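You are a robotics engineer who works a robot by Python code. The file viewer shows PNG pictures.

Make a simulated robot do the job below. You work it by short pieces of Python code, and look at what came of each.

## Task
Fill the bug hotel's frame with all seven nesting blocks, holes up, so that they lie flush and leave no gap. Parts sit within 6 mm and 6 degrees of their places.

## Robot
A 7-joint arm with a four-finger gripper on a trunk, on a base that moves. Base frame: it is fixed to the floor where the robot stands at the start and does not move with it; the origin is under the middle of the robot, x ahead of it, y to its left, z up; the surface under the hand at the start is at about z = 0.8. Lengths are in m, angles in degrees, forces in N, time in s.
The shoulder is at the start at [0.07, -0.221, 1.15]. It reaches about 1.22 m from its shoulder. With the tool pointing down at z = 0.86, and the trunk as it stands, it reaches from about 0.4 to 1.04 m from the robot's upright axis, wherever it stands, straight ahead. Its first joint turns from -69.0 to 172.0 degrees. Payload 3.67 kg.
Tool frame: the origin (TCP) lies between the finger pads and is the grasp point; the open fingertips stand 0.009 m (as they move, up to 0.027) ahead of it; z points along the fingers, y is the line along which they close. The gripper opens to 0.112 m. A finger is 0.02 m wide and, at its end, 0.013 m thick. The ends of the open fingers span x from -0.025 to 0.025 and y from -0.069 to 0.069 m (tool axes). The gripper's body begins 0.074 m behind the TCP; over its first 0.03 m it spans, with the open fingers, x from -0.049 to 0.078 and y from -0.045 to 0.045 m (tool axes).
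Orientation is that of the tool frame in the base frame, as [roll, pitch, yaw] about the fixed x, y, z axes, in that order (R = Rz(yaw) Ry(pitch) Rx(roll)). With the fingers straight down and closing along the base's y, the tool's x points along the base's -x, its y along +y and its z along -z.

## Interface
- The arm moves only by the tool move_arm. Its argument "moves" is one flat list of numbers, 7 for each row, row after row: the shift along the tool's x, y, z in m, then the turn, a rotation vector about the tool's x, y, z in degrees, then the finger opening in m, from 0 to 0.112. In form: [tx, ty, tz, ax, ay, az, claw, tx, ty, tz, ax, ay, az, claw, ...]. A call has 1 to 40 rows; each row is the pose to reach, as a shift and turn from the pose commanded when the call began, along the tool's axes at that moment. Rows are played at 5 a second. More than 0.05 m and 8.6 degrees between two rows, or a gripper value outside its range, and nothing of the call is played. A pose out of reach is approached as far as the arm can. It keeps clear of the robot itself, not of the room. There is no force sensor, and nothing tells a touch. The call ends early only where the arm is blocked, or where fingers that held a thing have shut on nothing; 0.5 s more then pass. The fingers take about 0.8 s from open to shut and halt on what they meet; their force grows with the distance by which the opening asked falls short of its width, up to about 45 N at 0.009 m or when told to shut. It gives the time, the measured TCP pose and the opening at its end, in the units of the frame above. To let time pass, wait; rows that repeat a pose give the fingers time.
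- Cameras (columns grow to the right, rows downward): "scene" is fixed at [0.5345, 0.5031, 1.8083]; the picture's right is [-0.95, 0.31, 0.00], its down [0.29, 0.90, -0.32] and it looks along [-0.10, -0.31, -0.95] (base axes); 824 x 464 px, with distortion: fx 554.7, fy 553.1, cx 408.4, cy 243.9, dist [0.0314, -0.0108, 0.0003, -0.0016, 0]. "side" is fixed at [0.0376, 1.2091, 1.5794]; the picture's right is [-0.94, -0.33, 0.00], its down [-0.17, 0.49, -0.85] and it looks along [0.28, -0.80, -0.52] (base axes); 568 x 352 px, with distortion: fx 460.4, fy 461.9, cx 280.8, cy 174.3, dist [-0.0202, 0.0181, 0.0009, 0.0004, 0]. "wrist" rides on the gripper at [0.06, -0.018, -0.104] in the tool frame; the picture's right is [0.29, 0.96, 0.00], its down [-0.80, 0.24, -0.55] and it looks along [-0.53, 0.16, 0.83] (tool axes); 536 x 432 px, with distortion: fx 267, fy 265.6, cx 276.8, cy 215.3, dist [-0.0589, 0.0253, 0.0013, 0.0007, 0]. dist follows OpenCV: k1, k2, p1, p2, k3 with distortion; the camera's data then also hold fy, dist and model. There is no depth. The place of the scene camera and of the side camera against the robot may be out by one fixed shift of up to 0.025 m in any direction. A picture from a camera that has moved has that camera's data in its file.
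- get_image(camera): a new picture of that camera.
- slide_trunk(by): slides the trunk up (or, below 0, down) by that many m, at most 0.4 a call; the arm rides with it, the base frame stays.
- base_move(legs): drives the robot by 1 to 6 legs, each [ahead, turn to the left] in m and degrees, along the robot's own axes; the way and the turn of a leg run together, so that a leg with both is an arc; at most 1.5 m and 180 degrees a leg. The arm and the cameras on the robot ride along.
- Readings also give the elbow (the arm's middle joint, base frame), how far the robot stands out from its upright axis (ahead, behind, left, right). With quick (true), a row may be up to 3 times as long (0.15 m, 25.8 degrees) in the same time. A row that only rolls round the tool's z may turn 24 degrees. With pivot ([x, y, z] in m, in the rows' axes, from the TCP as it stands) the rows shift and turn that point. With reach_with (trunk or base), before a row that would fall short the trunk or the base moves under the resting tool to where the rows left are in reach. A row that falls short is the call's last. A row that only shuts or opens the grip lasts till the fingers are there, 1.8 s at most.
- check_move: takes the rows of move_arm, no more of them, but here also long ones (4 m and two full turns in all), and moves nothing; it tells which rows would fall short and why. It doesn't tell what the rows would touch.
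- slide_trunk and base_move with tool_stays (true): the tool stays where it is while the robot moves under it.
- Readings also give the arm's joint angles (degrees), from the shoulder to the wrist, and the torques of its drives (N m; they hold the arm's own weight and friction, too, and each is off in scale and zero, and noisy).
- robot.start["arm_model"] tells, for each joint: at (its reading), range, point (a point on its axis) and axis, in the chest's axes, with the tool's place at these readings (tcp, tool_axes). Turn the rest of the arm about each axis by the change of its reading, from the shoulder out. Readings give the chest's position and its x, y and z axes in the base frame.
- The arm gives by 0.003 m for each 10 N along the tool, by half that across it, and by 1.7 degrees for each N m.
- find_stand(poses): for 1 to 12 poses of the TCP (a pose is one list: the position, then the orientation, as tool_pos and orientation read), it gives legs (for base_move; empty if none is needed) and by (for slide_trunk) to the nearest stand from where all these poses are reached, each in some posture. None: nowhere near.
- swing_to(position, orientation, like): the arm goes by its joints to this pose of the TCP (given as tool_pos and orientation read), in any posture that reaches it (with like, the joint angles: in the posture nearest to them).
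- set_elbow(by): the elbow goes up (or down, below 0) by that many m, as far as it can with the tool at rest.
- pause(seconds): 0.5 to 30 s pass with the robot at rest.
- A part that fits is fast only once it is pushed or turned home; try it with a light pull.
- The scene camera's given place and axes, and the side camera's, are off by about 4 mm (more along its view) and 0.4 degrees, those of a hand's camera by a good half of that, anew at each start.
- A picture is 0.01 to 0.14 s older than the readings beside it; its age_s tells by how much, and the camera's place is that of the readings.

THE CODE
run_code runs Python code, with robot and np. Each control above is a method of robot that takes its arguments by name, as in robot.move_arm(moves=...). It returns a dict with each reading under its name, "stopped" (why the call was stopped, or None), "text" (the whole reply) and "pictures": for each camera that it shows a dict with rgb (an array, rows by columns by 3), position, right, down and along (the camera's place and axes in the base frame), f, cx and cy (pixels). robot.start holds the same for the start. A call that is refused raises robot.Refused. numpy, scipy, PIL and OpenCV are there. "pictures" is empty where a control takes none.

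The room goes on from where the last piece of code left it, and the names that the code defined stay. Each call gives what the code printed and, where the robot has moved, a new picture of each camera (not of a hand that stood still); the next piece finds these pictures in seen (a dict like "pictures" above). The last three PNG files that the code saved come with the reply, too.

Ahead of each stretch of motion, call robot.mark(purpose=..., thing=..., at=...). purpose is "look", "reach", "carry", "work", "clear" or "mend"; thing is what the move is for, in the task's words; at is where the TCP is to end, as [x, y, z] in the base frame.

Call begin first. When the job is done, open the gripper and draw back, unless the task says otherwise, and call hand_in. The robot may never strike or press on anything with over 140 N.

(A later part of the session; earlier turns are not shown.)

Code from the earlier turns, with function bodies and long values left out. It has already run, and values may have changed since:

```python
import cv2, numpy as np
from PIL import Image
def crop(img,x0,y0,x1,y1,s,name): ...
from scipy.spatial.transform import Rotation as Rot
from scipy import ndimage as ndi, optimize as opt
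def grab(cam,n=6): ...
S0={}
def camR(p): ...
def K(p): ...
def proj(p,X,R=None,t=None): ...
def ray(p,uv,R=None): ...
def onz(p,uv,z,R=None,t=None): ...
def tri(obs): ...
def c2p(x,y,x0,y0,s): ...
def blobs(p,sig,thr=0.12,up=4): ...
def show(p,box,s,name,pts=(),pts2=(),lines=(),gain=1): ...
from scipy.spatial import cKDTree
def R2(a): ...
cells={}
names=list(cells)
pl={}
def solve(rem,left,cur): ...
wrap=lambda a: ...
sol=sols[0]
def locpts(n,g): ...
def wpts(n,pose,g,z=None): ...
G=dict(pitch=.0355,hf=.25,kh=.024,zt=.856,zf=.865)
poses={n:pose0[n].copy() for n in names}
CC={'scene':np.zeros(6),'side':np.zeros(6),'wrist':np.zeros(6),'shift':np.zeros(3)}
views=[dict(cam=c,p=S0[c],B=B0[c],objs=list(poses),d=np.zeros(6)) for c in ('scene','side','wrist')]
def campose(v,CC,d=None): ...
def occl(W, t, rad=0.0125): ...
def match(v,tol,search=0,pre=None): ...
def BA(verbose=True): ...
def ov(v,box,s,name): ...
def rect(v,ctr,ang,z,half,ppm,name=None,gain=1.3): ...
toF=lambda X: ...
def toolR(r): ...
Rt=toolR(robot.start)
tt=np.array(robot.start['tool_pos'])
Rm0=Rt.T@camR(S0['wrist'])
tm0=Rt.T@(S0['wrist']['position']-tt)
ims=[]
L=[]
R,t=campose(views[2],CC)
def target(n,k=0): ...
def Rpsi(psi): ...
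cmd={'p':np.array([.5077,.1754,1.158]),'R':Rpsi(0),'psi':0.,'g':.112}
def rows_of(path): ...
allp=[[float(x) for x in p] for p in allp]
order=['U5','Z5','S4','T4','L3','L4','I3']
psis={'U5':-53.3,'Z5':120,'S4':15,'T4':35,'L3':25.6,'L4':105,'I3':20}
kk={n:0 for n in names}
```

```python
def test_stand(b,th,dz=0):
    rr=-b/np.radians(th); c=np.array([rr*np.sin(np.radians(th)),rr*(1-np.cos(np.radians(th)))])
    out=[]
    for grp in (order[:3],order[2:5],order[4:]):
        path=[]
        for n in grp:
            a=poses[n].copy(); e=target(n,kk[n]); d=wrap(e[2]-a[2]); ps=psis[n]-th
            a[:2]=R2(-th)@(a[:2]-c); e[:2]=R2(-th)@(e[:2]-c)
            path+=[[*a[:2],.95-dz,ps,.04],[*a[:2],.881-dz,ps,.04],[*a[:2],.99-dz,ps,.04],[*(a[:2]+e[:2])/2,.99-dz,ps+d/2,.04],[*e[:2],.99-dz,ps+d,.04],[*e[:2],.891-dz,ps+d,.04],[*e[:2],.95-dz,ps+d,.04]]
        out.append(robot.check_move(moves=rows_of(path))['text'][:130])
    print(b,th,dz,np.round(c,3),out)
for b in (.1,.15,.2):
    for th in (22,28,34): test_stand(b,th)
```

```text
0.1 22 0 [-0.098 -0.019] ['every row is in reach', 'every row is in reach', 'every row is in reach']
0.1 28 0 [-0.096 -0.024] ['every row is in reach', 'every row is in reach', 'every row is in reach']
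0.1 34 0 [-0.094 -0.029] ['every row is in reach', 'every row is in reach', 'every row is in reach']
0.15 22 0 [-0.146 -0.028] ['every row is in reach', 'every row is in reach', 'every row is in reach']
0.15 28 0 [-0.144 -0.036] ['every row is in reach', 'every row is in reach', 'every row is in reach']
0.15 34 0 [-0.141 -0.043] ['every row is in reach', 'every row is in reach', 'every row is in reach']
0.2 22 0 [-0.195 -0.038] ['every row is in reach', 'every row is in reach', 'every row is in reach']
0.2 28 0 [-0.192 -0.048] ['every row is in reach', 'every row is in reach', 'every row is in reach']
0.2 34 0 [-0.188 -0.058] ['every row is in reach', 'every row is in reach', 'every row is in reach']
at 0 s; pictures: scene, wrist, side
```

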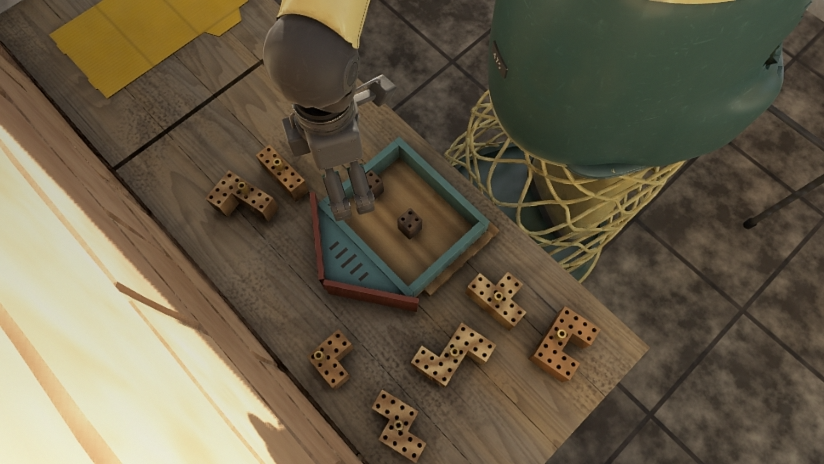

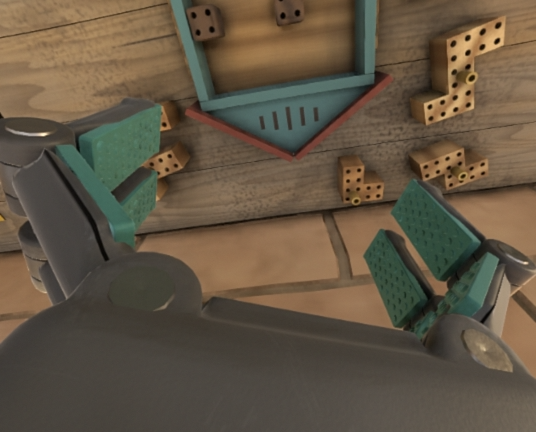

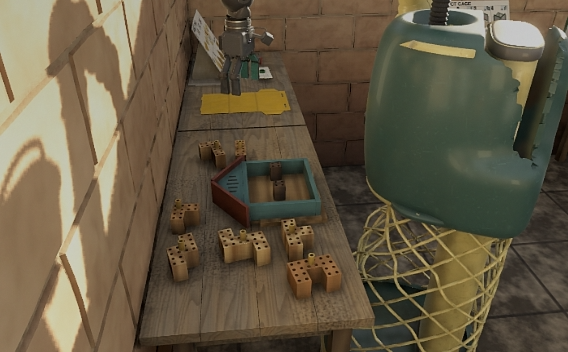

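```python
robot.mark(purpose='reach',thing='U-shaped nesting block',at=[float(poses['U5'][0]),float(poses['U5'][1]),0.881])
r=robot.base_move(legs=[[-0.14,28]])
print(r['text']); rb=r
```

```text
clock: 1.9
tool_pos: [0.2307, 0.3619, 1.1583]
orientation: [180.0, 0.0, -151.9]
finger_gap: 0.112
joint angles: [163.5, -7.0, 44.8, 110.0, -8.4, -53.7, 49.8]
joint torques: [23.92, 20.25, 3.67, -16.57, 0.11, 0.04, 0.27]
elbow: [0.139, -0.0376, 1.6351]
trunk travel left (down, up): [-0.598, 0.242]
robot x, y, heading: [-0.139, -0.0335, 28.2]
stands out: [0.577, 0.28, 0.3, 0.3]
chest position: [-0.1353, -0.0342, 1.15]
chest axes: [[0.8824, 0.4706, -0.0009], [-0.4706, 0.8824, 0.0003], [0.001, 0.0002, 1.0]]
at 2 s; pictures: scene, wrist, side
```

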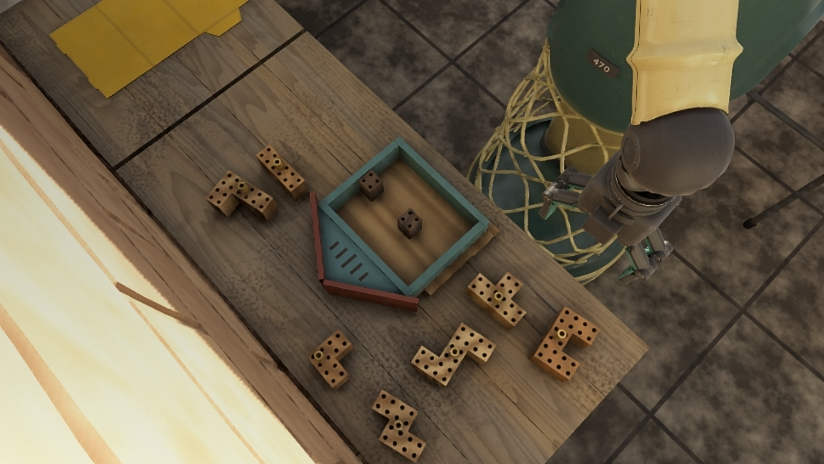

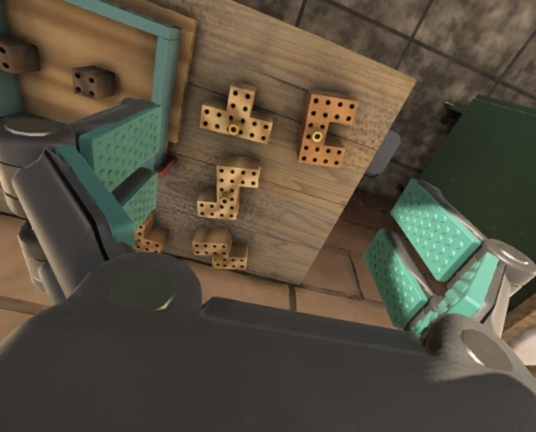

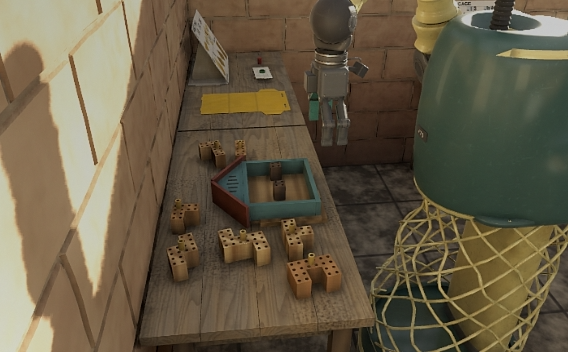

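```python
p1,_=grab('wrist',6)
Rt=toolR(rb); tt=np.array(rb['tool_pos'])
print(Rt.T@camR(p1), Rt.T@(p1['position']-tt))
Rm1=Rt.T@camR(p1)
v=dict(cam='wrist',p=p1,B=blobs(p1,2.2,.25),objs=['U5','T4','Z5','F','S4'],d=np.zeros(6),r=rb); views.append(v)
match(v,1.3,3)
ps,_=grab('scene',3); views[0]['p']=ps; views[0]['B']=blobs(ps,1.8,.3); match(views[0],1.)
BA()
ov(v,(0,30,380,290),4,'a.png')
# pad corners -> mount
PX=np.array([[x,y,.009] for y in (.056,-.056) for x in (.025,.005,-.005,-.025)])
PU=np.array([c2p(a,b,0,60,3) for a,b in [(1243,357),(1172,459),(1143,507),(1090,586),(482,135),(477,275),(471,335),(466,437)]])
def rp(x):
    X=PX.copy(); X[:,1]+=np.sign(X[:,1])*x[6]
    return np.r_[(proj(p1,X,Rm1@Rot.from_rotvec(x[3:6]).as_matrix(),x[:3])-PU).ravel()/.7,x[3:6]/np.radians(.2),x[6]/.0003]
s=opt.least_squares(rp,[.06,-.018,-.104,0,0,0,0],x_scale='jac'); print(s.x,np.round(s.fun,1))
```

```text
[[ 0.28811174 -0.7976897  -0.52979502]
 [ 0.95759671  0.24023088  0.15905239]
 [ 0.00039867 -0.55315483  0.83307837]] [ 0.06199172 -0.01949965 -0.1021    ]
scene {'I3': 11, 'L4': 16, 'L3': 11, 'S4': 17, 'Z5': 19, 'T4': 15, 'U5': 20, 'F': 8} rms 0.093
side {'I3': 3, 'L4': 7, 'L3': 11, 'S4': 14, 'Z5': 19, 'T4': 14, 'U5': 20, 'F': 4} rms 0.102
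wrist {'L4': 6, 'L3': 12, 'S4': 14, 'Z5': 20, 'F': 6} rms 0.098
wrist {'U5': 20, 'T4': 15, 'Z5': 19, 'F': 5, 'S4': 12} rms 0.109
{'pitch': (np.float64(0.03595), np.float64(0.00014)), 'hf': (np.float64(0.25009), np.float64(0.00043)), 'kh': (np.float64(0.02413), np.float64(0.00019)), 'zt': (np.float64(0.84983), np.float64(0.00338)), 'zf': (np.float64(0.86003), np.float64(0.00336))}
I3 [  0.6106  -0.0227 115.5634] [0.0025 0.0019 0.2376]
L4 [  0.6841   0.0051 129.0351] [0.0027 0.002  0.1817]
L3 [   0.6286    0.3496 -156.0876] [0.0027 0.0023 0.1909]
S4 [ 0.5351  0.4961 41.7845] [0.0025 0.0026 0.1487]
Z5 [ 0.4103  0.4139 38.585 ] [0.0022 0.0023 0.1328]
T4 [  0.3064   0.347  119.8687] [0.002  0.0021 0.154 ]
U5 [ 0.2281  0.4406 36.7503] [0.002  0.0024 0.1389]
F [ 0.4151  0.1427 25.6185] [0.002  0.0018 0.1357]
scene [ 1.  -0.4 -2.7] [-0.04 -0.12 -0.12] +- [2.5 2.5 3.6]
side [-0.6  0.7  1.1] [ 0.04 -0.15 -0.03] +- [2.4 2.6 4.2]
wrist [-1.   0.3  0.4] [-0.07  0.06  0.07] +- [1.7 1.8 2.8]
shift [-11.8   9.6   0.7] [] +- [3.4 4.1 4. ]
[[-0.14 -0.2  -0.24 -0.03 -0.01 -0.02]
 [ 0.18  0.16  0.24  0.05  0.03  0.01]]
[ 0.05785051 -0.0184323  -0.10104562 -0.00311444 -0.00162782  0.00084548  0.00032869] [-1.9 -0.6  0.6  0.4  0.4 -0.4  0.3  1.3  1.1 -0.8 -0.8 -1.   0.3 -0.5 -0.1  2.1 -0.9 -0.5  0.2  1.1]
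at 2 s; pictures: a.png
```

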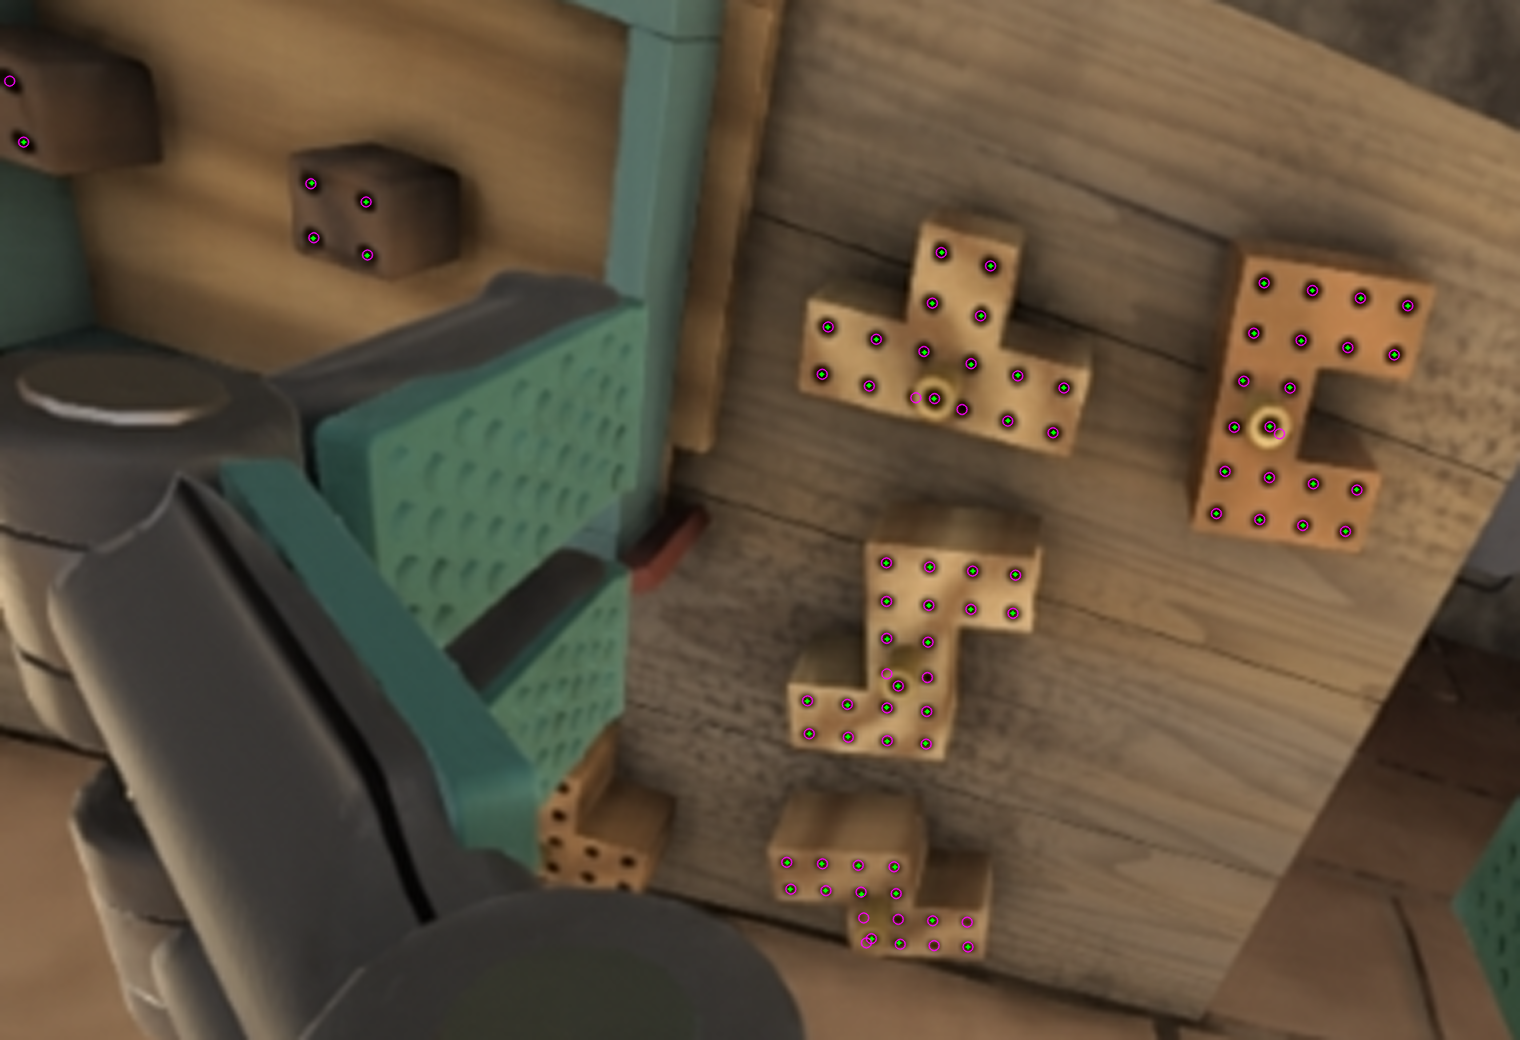

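```python
MT=s.x[:3].copy()
Rm=Rot.from_matrix([Rm0,Rm1]).mean().as_matrix()
def mountR(): return Rm@Rot.from_rotvec(CC['wrist'][3:]).as_matrix()
def tool_from_cam(R,t):
    Rt=R@mountR().T; return Rt,t-Rt@MT
def psi_tilt(Rt):
    psi=np.degrees(np.arctan2(-Rt[1,0],-Rt[0,0])); return psi,Rot.from_matrix(Rt@Rpsi(psi).T).as_rotvec(degrees=True)[:2]
for v in views[2:]:
    Rt,tt=tool_from_cam(*campose(v,CC)); print(tt,psi_tilt(Rt))
cmd.update(p=np.array([.2295,.3605,1.158]),R=Rpsi(28.1),psi=28.1,g=.112,tilt=np.zeros(2))
sm=lambda u:(lambda w:w*w*(3-2*w))(np.clip(u,0,1))
def timed(D,vmax=.042,wmax=8.2,ramp=2.5):
    D=np.array(D); vm=vmax(D[1:]) if callable(vmax) else vmax
    c=np.maximum(np.linalg.norm(np.diff(D[:,:3],axis=0),axis=1)/vm,np.abs(np.diff(D[:,3]))/wmax)+1e-9
    S=np.r_[0,np.cumsum(c)]; N=max(int(np.ceil(S[-1]+ramp)),2); rp_=min(ramp,N/2)
    tt=np.linspace(0,N,N*50+1); vv=np.clip(np.minimum(tt,N-tt)/rp_,0,1); ss=np.cumsum(vv); ss=ss/ss[-1]*S[-1]
    return [[np.interp(q,S,D[:,j]) for j in range(D.shape[1])] for q in ss[50::50]]
def cur(): return np.r_[cmd['p'],cmd['psi'],cmd['g'],cmd['tilt']]
def play(path,check=True):
    rows=rows_of(path)
    if check:
        c=robot.check_move(moves=rows)['text']
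        if not c.startswith('every row'): print('NOT PLAYED',c); return None
    r=robot.move_arm(moves=rows); q=path[-1]
    cmd.update(p=np.array(q[:3]),psi=q[3],g=q[4],tilt=np.array(q[5:7]),R=Rot.from_rotvec([q[5],q[6],0],degrees=True).as_matrix()@Rpsi(q[3]))
    print(len(path),'rows; stopped',r['stopped'],'cmd',np.round(q,4),'read',r['tool_pos'],r['orientation'],r['finger_gap'],'\n  q',r['joint angles'],'tq',r['joint torques'],'elbow',r['elbow'],'t',r['clock'])
    global last; last=r
    return r
a=cur(); b=np.r_[poses['U5'][:2],.915,-53.3,.034,0,0]
u=np.linspace(0,1,300)
D=a+(b-a)*np.c_[sm(u/.85),sm(u/.85),u,np.clip(u/.9,0,1),np.clip(u/.7,0,1),u,u]
robot.mark(purpose='reach',thing='U-shaped nesting block',at=[float(b[0]),float(b[1]),0.881])
r=play(timed(D))
```

```text
[0.50677491 0.17414565 1.15930332] (np.float64(-0.008837722707617578), array([ 0.06956207, -0.08017195]))
[0.22874359 0.35892427 1.15944005] (np.float64(28.10128109204065), array([ 0.06946335, -0.00060561]))
14 rows; stopped None cmd [  0.2281   0.4406   0.915  -53.3      0.034    0.       0.    ] read [0.2279, 0.4379, 0.9139] [-179.7, 0.0, 126.6] 0.0343 
  q [136.9, -15.7, 45.7, 105.2, -34.0, -38.6, 153.4] tq [33.42, 19.87, 7.04, -12.01, -0.07, 0.2, 0.26] elbow [0.2648, 0.1171, 1.4931] t 5.8
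at 6 s; pictures: scene, wrist, side
```

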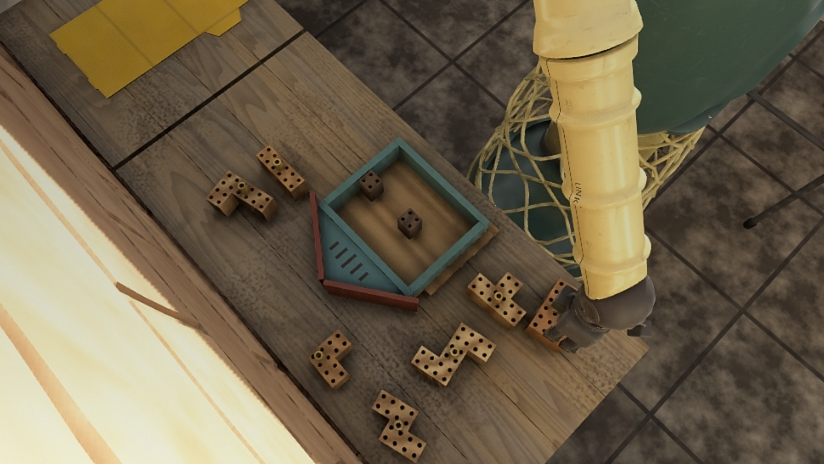

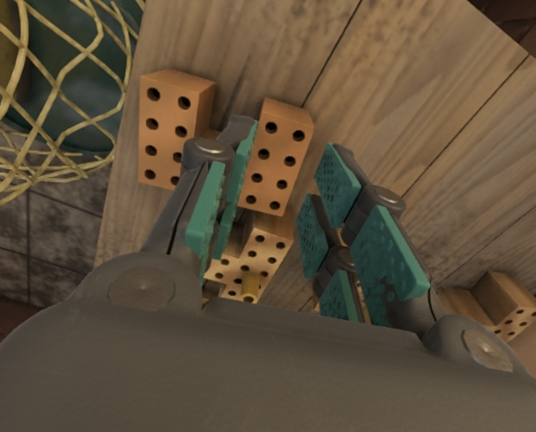

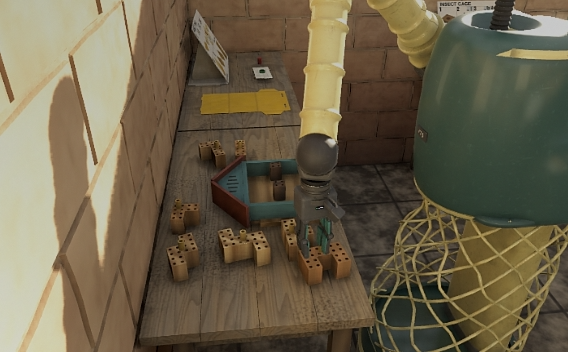

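```python
print(r['text'])
S1={c:grab(c,3)[0] for c in ('scene','side','wrist')}
a=show(ps,(460,250,660,400),4,None,gain=1.4); b=show(S1['scene'],(460,250,660,400),4,None,gain=1.4)
Image.fromarray(np.hstack([a,b])).save('a.png')
a=show(S0['side'],(270,190,370,310),8,None,gain=1.4); b=show(S1['side'],(270,190,370,310),8,None,gain=1.4)
Image.fromarray(np.hstack([a,b])).save('b.png')
v=dict(cam='wrist',p=S1['wrist'],d=np.zeros(6)); R,t=campose(v,CC)
show(S1['wrist'],(0,0,536,432),3,'c.png',pts2=np.concatenate([proj(v['p'],wpts(n,poses[n],G),R,t) for n in ('U5','T4','S4')]))
```

```text
clock: 5.8
tool_pos: [0.2279, 0.4379, 0.9139]
orientation: [-179.7, 0.0, 126.6]
finger_gap: 0.0343
joint angles: [136.9, -15.7, 45.7, 105.2, -34.0, -38.6, 153.4]
joint torques: [33.42, 19.87, 7.04, -12.01, -0.07, 0.2, 0.26]
elbow: [0.2648, 0.1171, 1.4931]
joints allow a turn about the tool's z of: [0.0, -350.0]
trunk travel left (down, up): [-0.598, 0.242]
robot x, y, heading: [-0.1386, -0.0333, 28.2]
stands out: [0.603, 0.28, 0.33, 0.304]
chest position: [-0.1359, -0.0336, 1.1493]
chest axes: [[0.8825, 0.4704, 0.0], [-0.4704, 0.8825, -0.0001], [0.0, 0.0001, 1.0]]
at 6 s; pictures: a.png, b.png, c.png
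```

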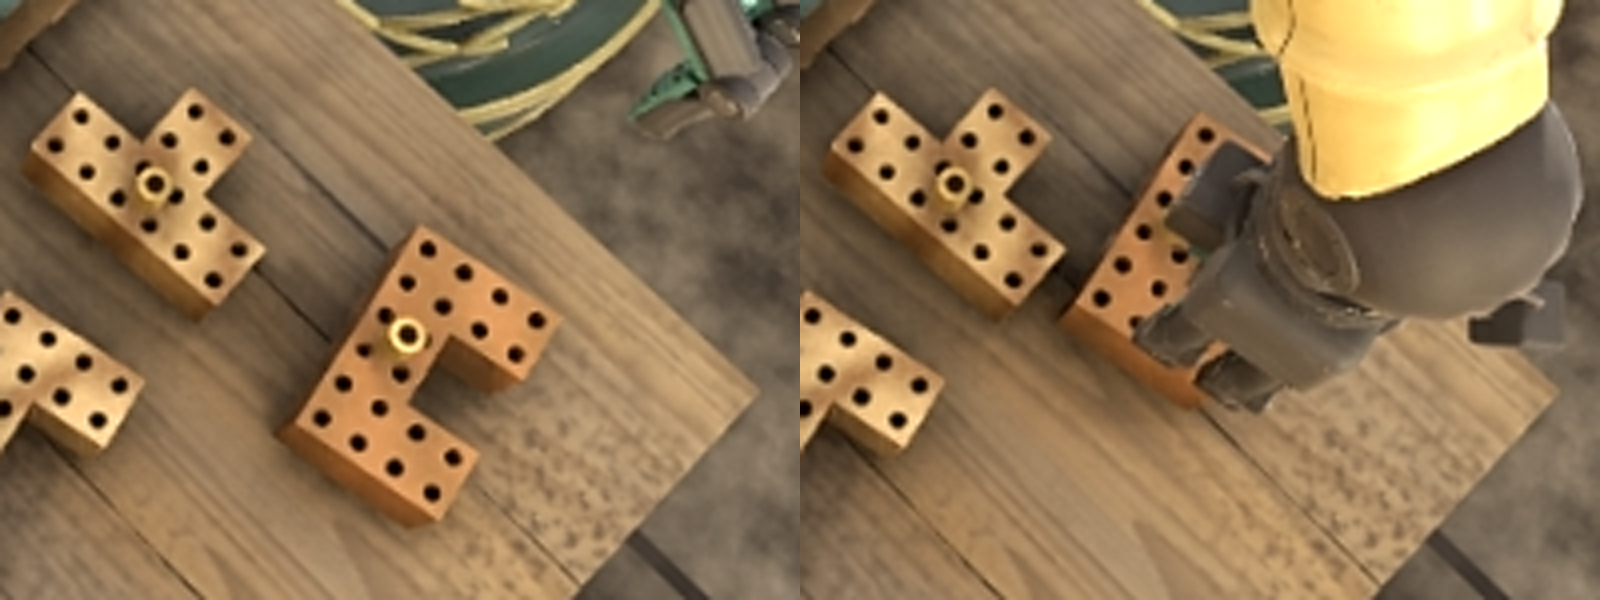

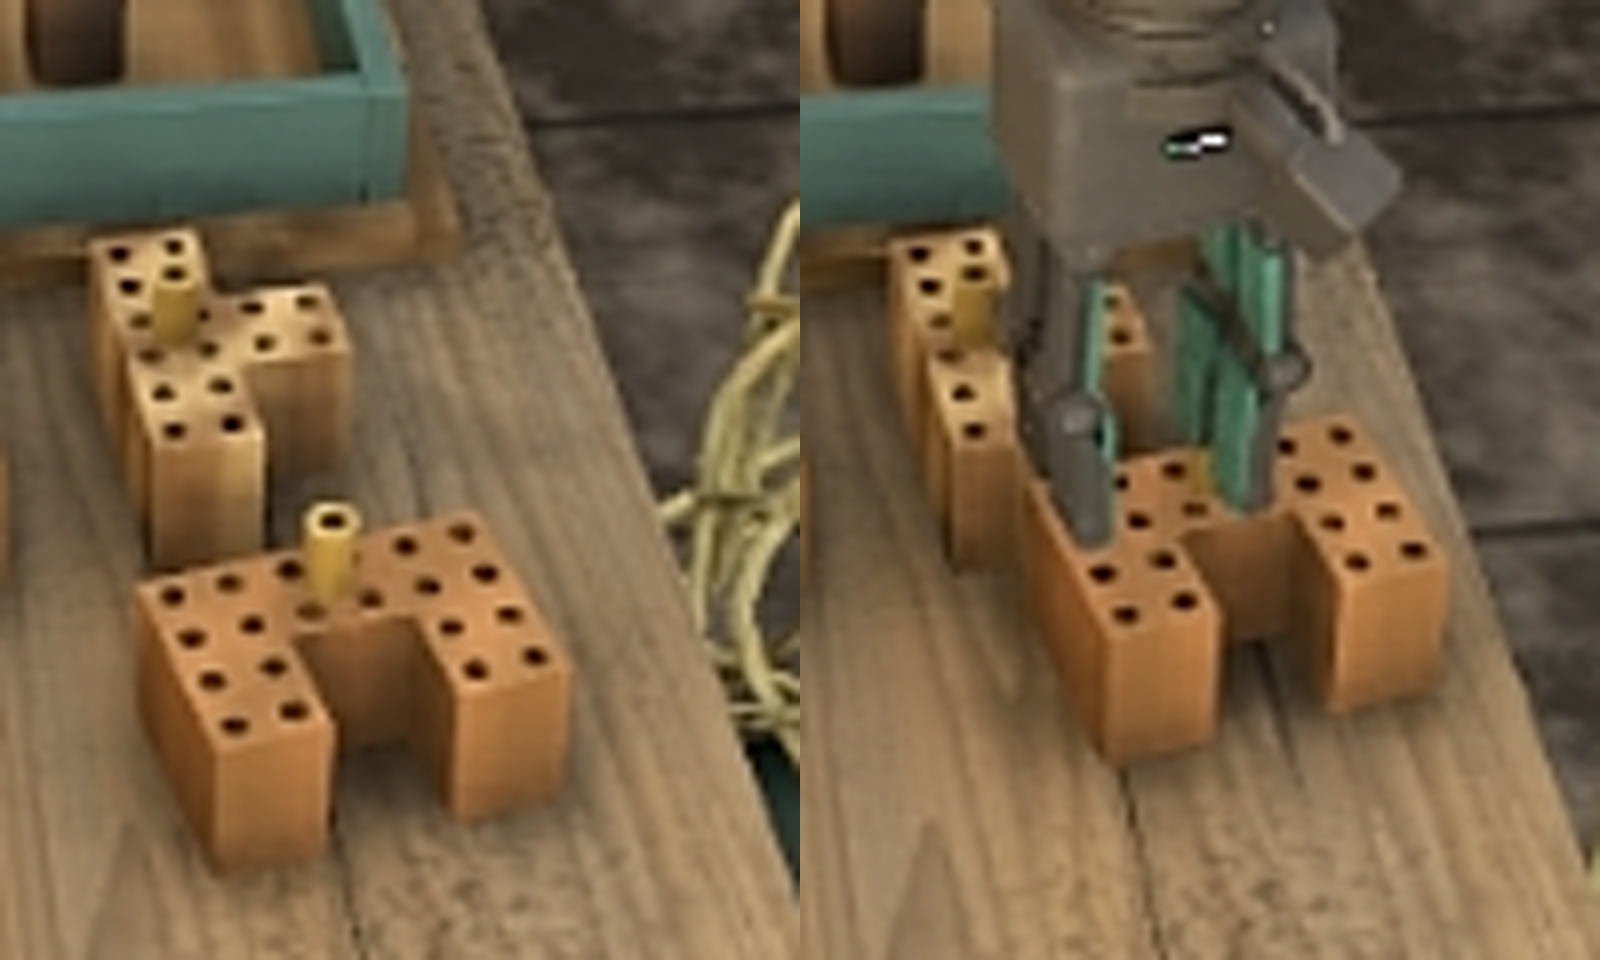

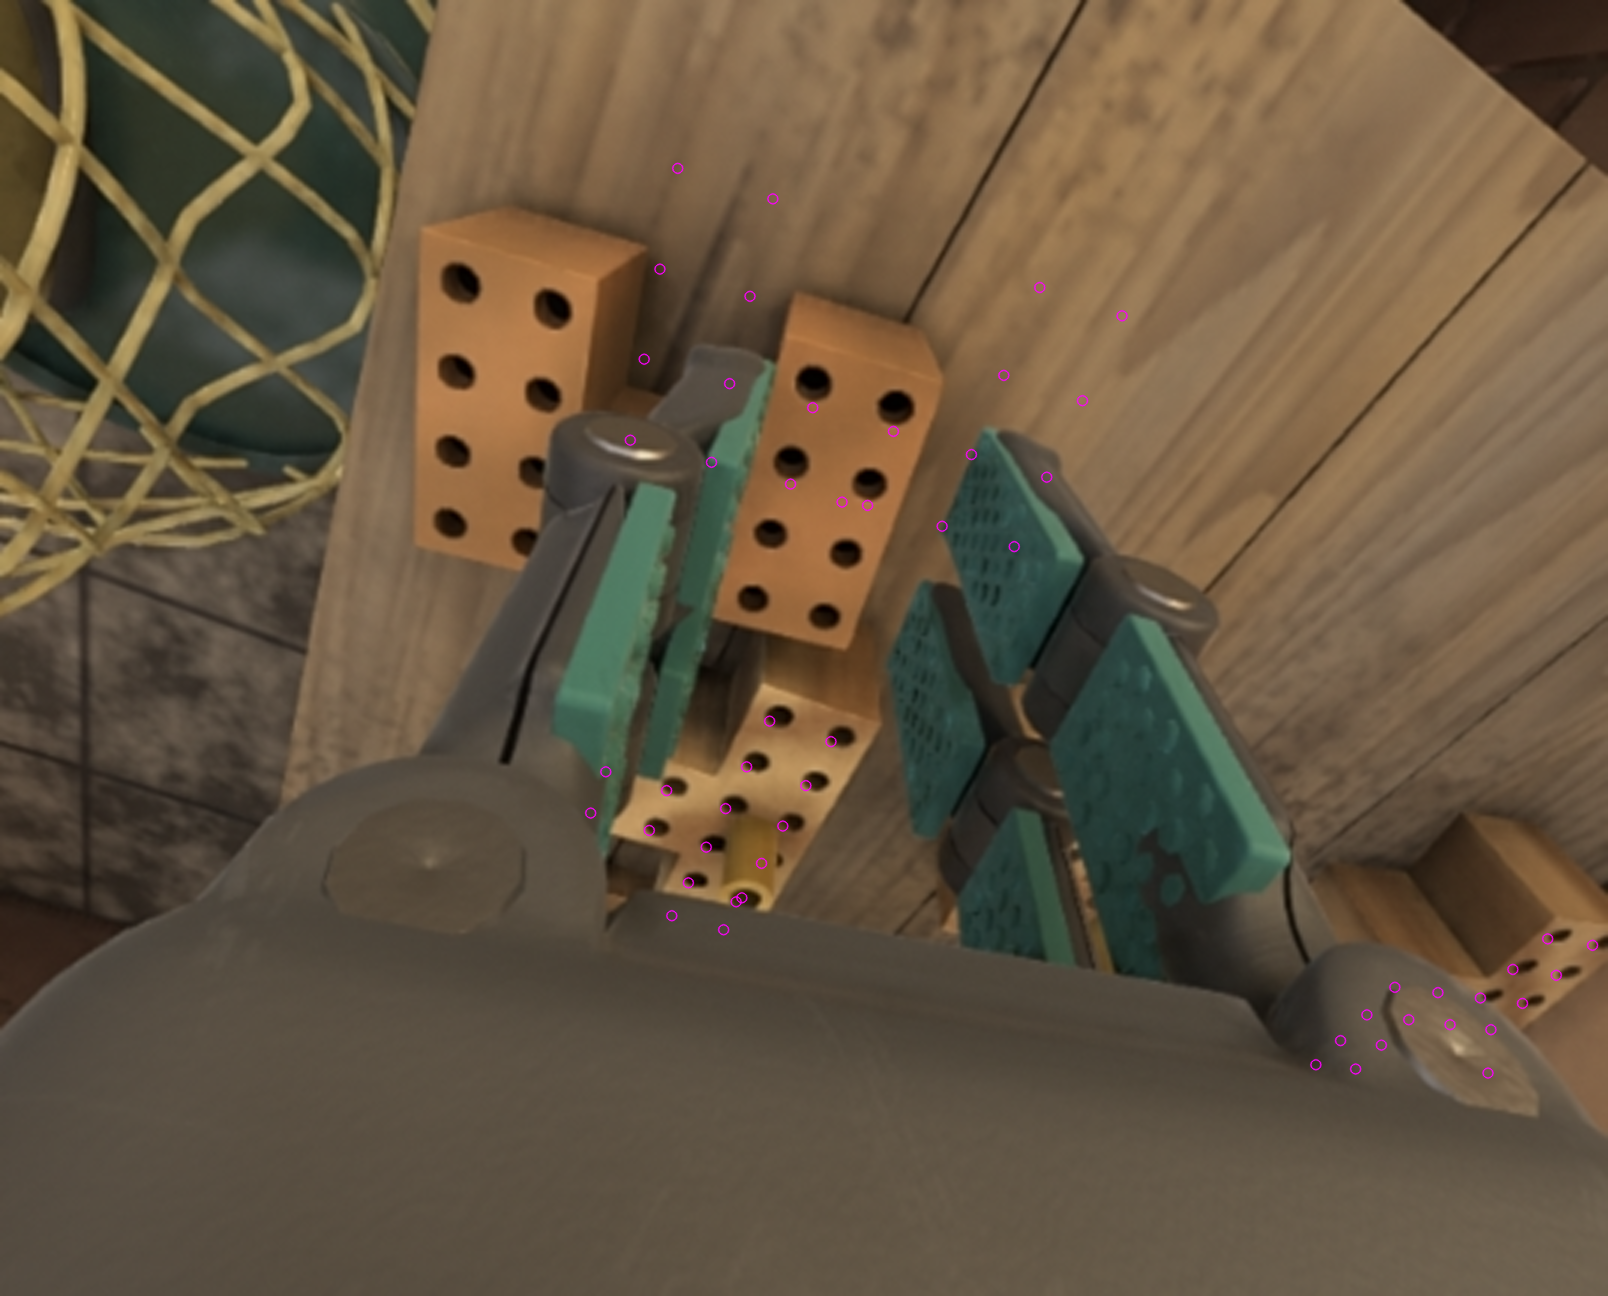

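```python
def retire(n):
    k=n+'@%d'%len(poses); cells[k]=cells[n]; poses[k]=poses[n].copy()
    for v in views:
        if n in v['objs']: v['objs']=[k if o==n else o for o in v['objs']]
        if n in v['m']: v['m'][k]=v['m'].pop(n)
retire('U5')
R,t=campose(views[0],CC)
X=onz(S1['scene'],[c2p(1206-800,134,460,250,4),c2p(1101-800,298,460,250,4)],G['zt'],R,t)[:,:2]
d=X[1]-X[0]; a=np.degrees(np.arctan2(d[1],d[0])); poses['U5']=np.r_[X.mean(0)+R2(a)@[0,.009],a]; print(poses['U5'])
def blobs_w(p):
    A=blobs(p,5.,.25,up=2); Bs=blobs(p,2.6,.25,up=3)
    if len(A) and len(Bs): Bs=Bs[cKDTree(A[:,:2]).query(Bs[:,:2])[0]>6]; return np.r_[A,Bs]
    return A if len(A) else Bs
vs=dict(cam='scene',p=S1['scene'],B=blobs(S1['scene'],1.8,.3),objs=['U5'],d=np.zeros(6)); match(vs,1.)
vd=dict(cam='side',p=S1['side'],B=blobs(S1['side'],1.3,.2),objs=['U5'],d=np.zeros(6)); match(vd,.8)
vw=dict(cam='wrist',p=S1['wrist'],B=blobs_w(S1['wrist']),objs=['U5','T4','S4'],d=np.zeros(6),r=r); match(vw,2.5,6)
views+=[vs,vd,vw]; BA(False); match(vw,1.); BA()
Rt,tt=tool_from_cam(*campose(vw,CC)); print('tool by vision',tt,psi_tilt(Rt))
for y,l in ((.0172,[(988,428),(942,521),(922,581),(886,660)]),):
    d=ray(vw['p'],[c2p(a,b,0,0,3) for a,b in l],mountR())
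    print(np.round((MT+d*((y-MT[1])/d[:,1])[:,None])*1000,1).tolist())
    print(np.round((MT+d*((.027-MT[2])/d[:,2])[:,None])*1000,1).tolist())
ov(vw,(100,40,536,360),3,'a.png')
```

```text
[ 0.21671858  0.38970871 36.92011903]
scene {'I3': 11, 'L4': 16, 'L3': 11, 'S4': 17, 'Z5': 19, 'T4': 15, 'F': 8, 'U5@8': 20} rms 0.093
side {'I3': 3, 'L4': 7, 'L3': 11, 'S4': 14, 'Z5': 19, 'T4': 14, 'F': 4, 'U5@8': 20} rms 0.102
wrist {'L4': 6, 'L3': 12, 'S4': 14, 'Z5': 20, 'F': 6} rms 0.099
wrist {'T4': 15, 'Z5': 19, 'F': 5, 'S4': 12, 'U5@8': 20} rms 0.109
scene {'U5': 8} rms 0.193
side {'U5': 16} rms 0.148
wrist {'U5': 14, 'T4': 10, 'S4': 5} rms 0.135
{'pitch': (np.float64(0.03603), np.float64(8e-05)), 'hf': (np.float64(0.24985), np.float64(0.00036)), 'kh': (np.float64(0.02415), np.float64(0.00014)), 'zt': (np.float64(0.84806), np.float64(0.00267)), 'zf': (np.float64(0.85822), np.float64(0.00267))}
I3 [  0.6131  -0.0216 115.5174] [0.0013 0.0014 0.23  ]
L4 [  0.6867   0.0061 128.9889] [0.0014 0.0014 0.1727]
L3 [   0.6315    0.3514 -156.1346] [0.0011 0.001  0.1821]
S4 [ 0.5379  0.4983 41.7365] [0.001  0.001  0.1357]
Z5 [ 0.4127  0.416  38.539 ] [0.0009 0.0008 0.1201]
T4 [  0.3086   0.349  119.8474] [0.0009 0.0008 0.1306]
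U5 [ 0.219   0.3922 36.8972] [0.0009 0.0009 0.1169]
F [ 0.4173  0.1442 25.5794] [0.001  0.001  0.1222]
U5@8 [ 0.2302  0.4429 36.7061] [0.0009 0.0009 0.126 ]
scene [ 0.8 -1.1 -3.4] [-0.05 -0.1  -0.08] +- [2.4 2.5 3.4]
side [-0.8  1.4 -0.3] [ 0.04 -0.11 -0.01] +- [2.4 2.5 3.6]
wrist [-0.9  2.   2.9] [-0.02  0.07  0.12] +- [0.8 1.5 2.2]
shift [-9.2 12.   0.2] [] +- [2.6 3.  4. ]
[[-0.24  0.25 -0.05 -0.04 -0.05 -0.02]
 [ 0.28  0.13  0.55  0.07 -0.03  0.01]
 [-0.01 -0.42 -0.5   0.11  0.05 -0.01]]
tool by vision [0.22877154 0.43869235 0.91502457] (np.float64(-53.373822155677146), array([-0.05446492,  0.11430521]))
[[26.2, 17.2, 23.1], [7.2, 17.2, 27.5], [-3.7, 17.2, 24.6], [-23.3, 17.2, 26.8]]
[[25.2, 18.3, 27.0], [7.4, 17.1, 27.0], [-4.9, 17.9, 27.0], [-23.4, 17.3, 27.0]]
at 6 s; pictures: a.png
```

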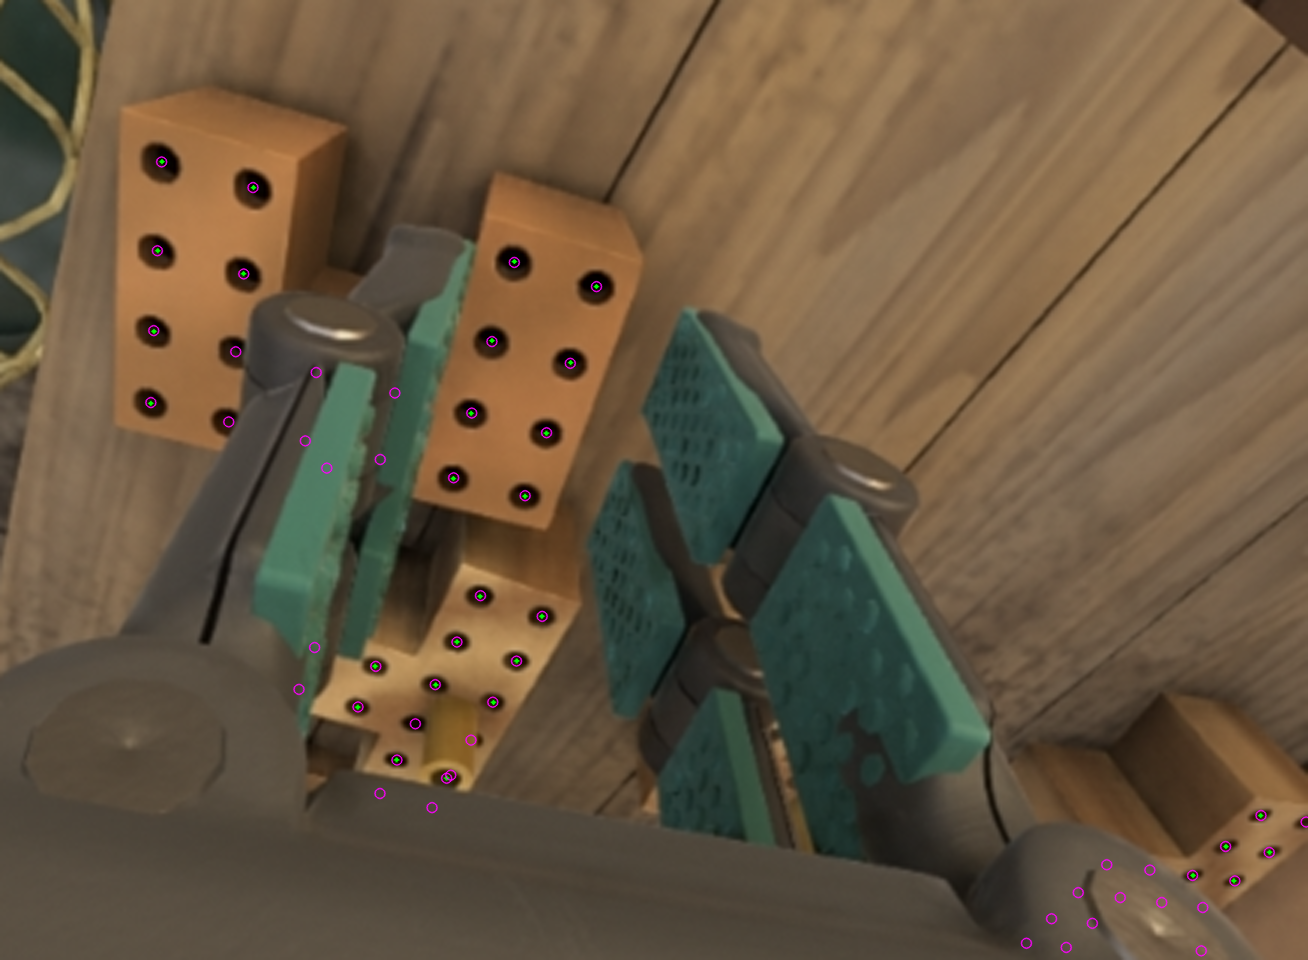

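```python
off=cmd['p']-tt; print(off)
a=cur(); b=np.r_[np.r_[poses['U5'][:2],G['zt']+.031]+off,-52,.034,0,0]
D=a+(b-a)*np.c_[sm(u/.6),sm(u/.6),np.clip((u-.3)/.7,0,1)**1.6,sm(u/.6),u,u,u]
robot.mark(purpose='reach',thing='U-shaped nesting block',at=[float(x) for x in b[:3]])
r=play(timed(D,vmax=.016,ramp=2))
p,_=grab('wrist',3)
vw=dict(cam='wrist',p=p,B=blobs_w(p),objs=['U5','T4'],d=np.zeros(6),r=r); match(vw,2.5,6)
views.append(vw); BA(False); match(vw,1.); BA()
Rt,tt=tool_from_cam(*campose(vw,CC)); print('tool by vision',tt,psi_tilt(Rt),'stub base in tool',Rt.T@(np.r_[poses['U5'][:2],G['zt']]-tt))
ov(vw,(100,0,536,360),3,'a.png')
```

```text
[-0.00066203  0.00193245 -0.00002457]
7 rows; stopped None cmd [  0.2183   0.3941   0.879  -52.       0.034    0.       0.    ] read [0.2189, 0.393, 0.8775] [-179.8, -0.2, 127.9] 0.0343 
  q [136.8, -15.7, 43.8, 112.1, -38.5, -32.0, 156.7] tq [34.07, 18.64, 7.32, -9.67, -0.02, 0.18, 0.31] elbow [0.2638, 0.117, 1.4944] t 7.8
scene {'I3': 11, 'L4': 16, 'L3': 11, 'S4': 17, 'Z5': 19, 'T4': 15, 'F': 8, 'U5@8': 20} rms 0.094
side {'I3': 3, 'L4': 7, 'L3': 11, 'S4': 14, 'Z5': 19, 'T4': 14, 'F': 4, 'U5@8': 20} rms 0.102
wrist {'L4': 6, 'L3': 12, 'S4': 14, 'Z5': 20, 'F': 6} rms 0.1
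wrist {'T4': 15, 'Z5': 19, 'F': 5, 'S4': 12, 'U5@8': 20} rms 0.109
scene {'U5': 8} rms 0.2
side {'U5': 16} rms 0.147
wrist {'U5': 14, 'T4': 10, 'S4': 5} rms 0.136
wrist {'U5': 11, 'T4': 6} rms 0.334
{'pitch': (np.float64(0.03599), np.float64(8e-05)), 'hf': (np.float64(0.24964), np.float64(0.00031)), 'kh': (np.float64(0.0242), np.float64(0.00012)), 'zt': (np.float64(0.84852), np.float64(0.00261)), 'zf': (np.float64(0.85868), np.float64(0.00261))}
I3 [  0.6124  -0.0208 115.512 ] [0.0012 0.0013 0.2295]
L4 [  0.686    0.0069 128.9772] [0.0013 0.0013 0.1723]
L3 [   0.6308    0.3517 -156.1443] [0.001  0.0009 0.1818]
S4 [ 0.5374  0.4985 41.7275] [0.0009 0.0008 0.1351]
Z5 [ 0.4123  0.4163 38.5282] [0.0008 0.0007 0.1194]
T4 [  0.3083   0.3494 119.8674] [0.0008 0.0007 0.1277]
U5 [ 0.2188  0.3926 36.8807] [0.0008 0.0007 0.1118]
F [ 0.4169  0.1448 25.5791] [0.0009 0.0009 0.1217]
U5@8 [ 0.23    0.4432 36.7006] [0.0008 0.0008 0.1254]
scene [ 1.  -0.9 -3.1] [-0.06 -0.09 -0.07] +- [2.4 2.4 3.4]
side [-0.9  1.2  0.2] [ 0.04 -0.11  0.  ] +- [2.4 2.5 3.6]
wrist [-0.5  2.1  3.1] [0.07 0.1  0.13] +- [0.7 1.5 2.2]
shift [-9.4 11.9 -0. ] [] +- [2.6 3.  4. ]
[[-0.49  0.33  0.07 -0.03 -0.1  -0.03]
 [ 0.4   0.13  0.75  0.1  -0.08 -0.01]
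 [-0.57 -0.33 -0.08  0.04 -0.   -0.03]
 [ 0.7  -0.17 -0.74  0.17  0.15  0.05]]
tool by vision [0.21931682 0.39228465 0.87864509] (np.float64(-52.05361175935142), array([0.06521198, 0.08224732])) stub base in tool [ 0.00050871 -0.00026522  0.03012327]
at 8 s; pictures: scene, wrist, side, a.png
```

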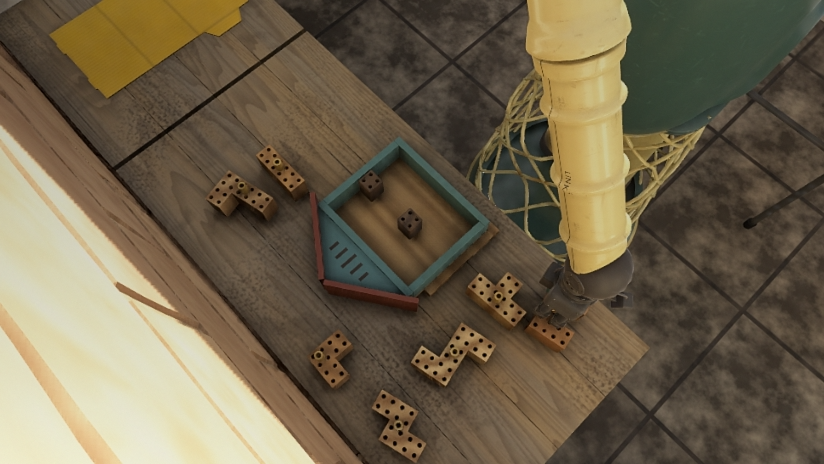

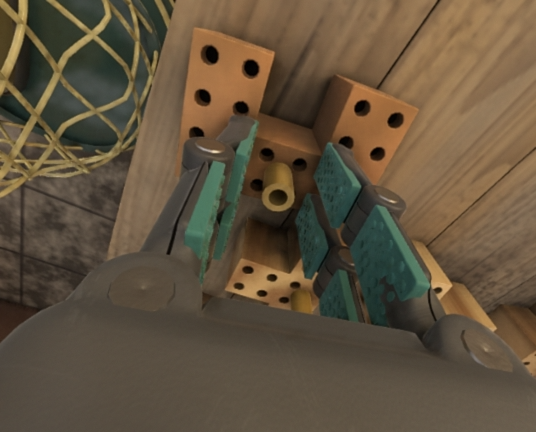

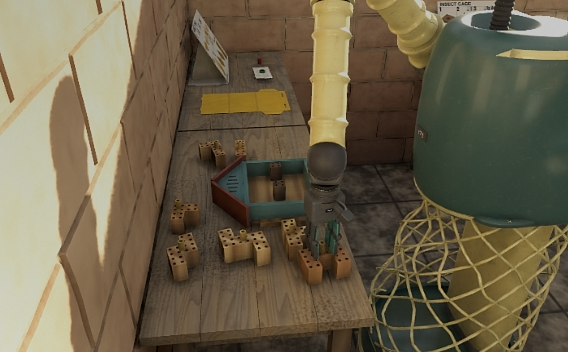

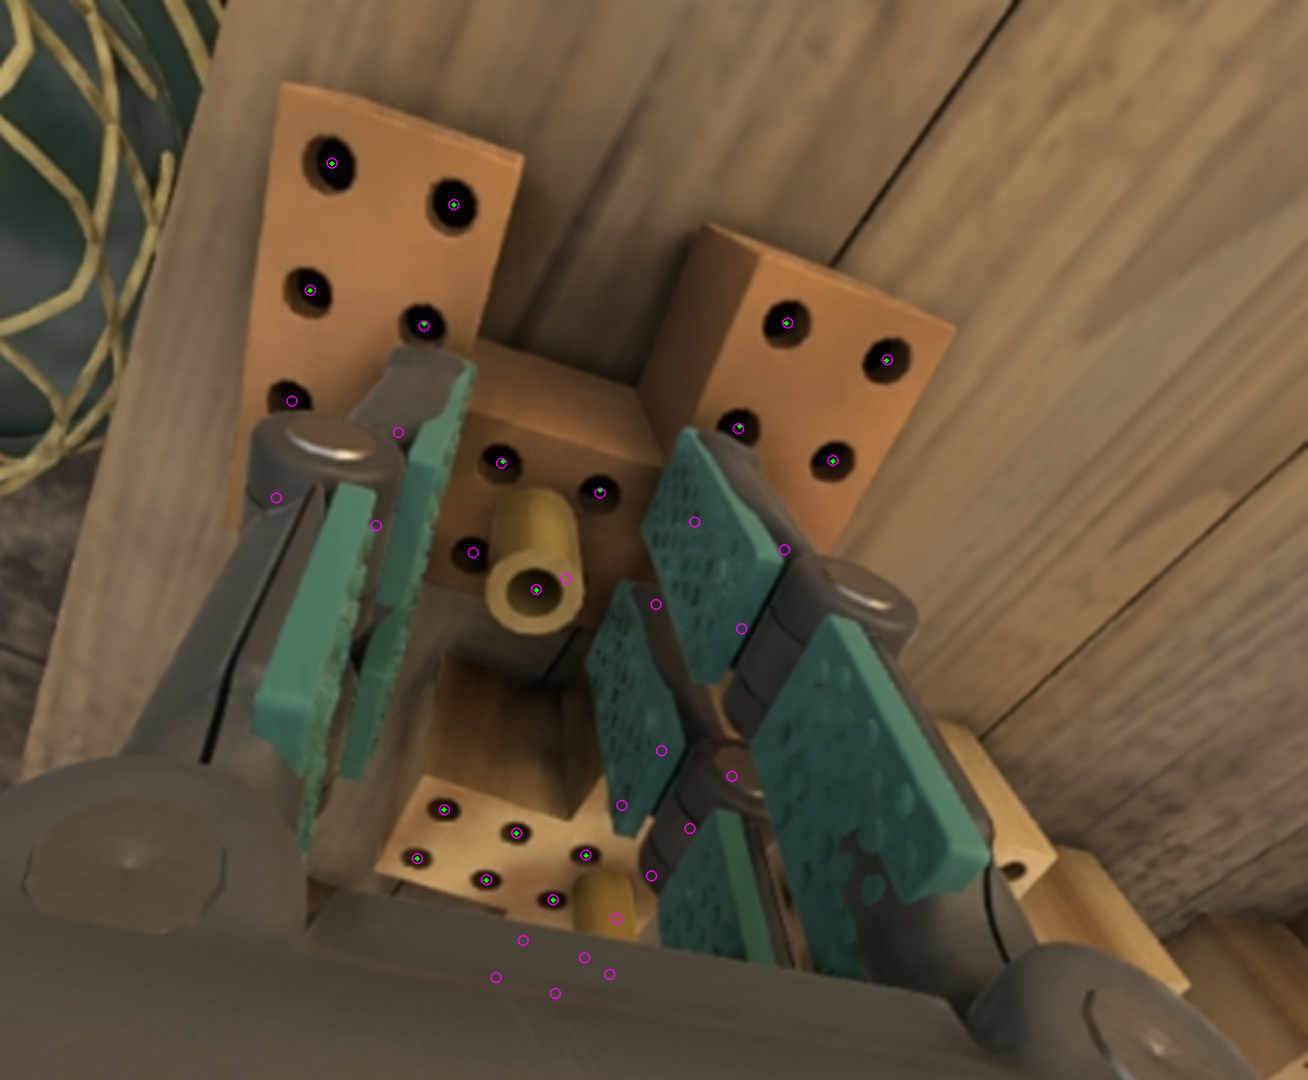

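```python
q=cur(); q[4]=.004
r=play([q],check=False)
p,_=grab('wrist',3); show(p,(100,0,436,300),4,'a.png',gain=1.3)
```

```text
1 rows; stopped None cmd [  0.2183   0.3941   0.879  -52.       0.004    0.       0.    ] read [0.2189, 0.393, 0.8772] [-179.8, -0.1, 127.9] 0.0101 
  q [136.8, -15.7, 43.8, 112.1, -38.4, -32.0, 156.7] tq [32.83, 19.72, 6.56, -10.34, 0.0, 0.07, 0.24] elbow [0.2652, 0.1181, 1.4911] t 8.6
at 9 s; pictures: scene, wrist, side, a.png
```

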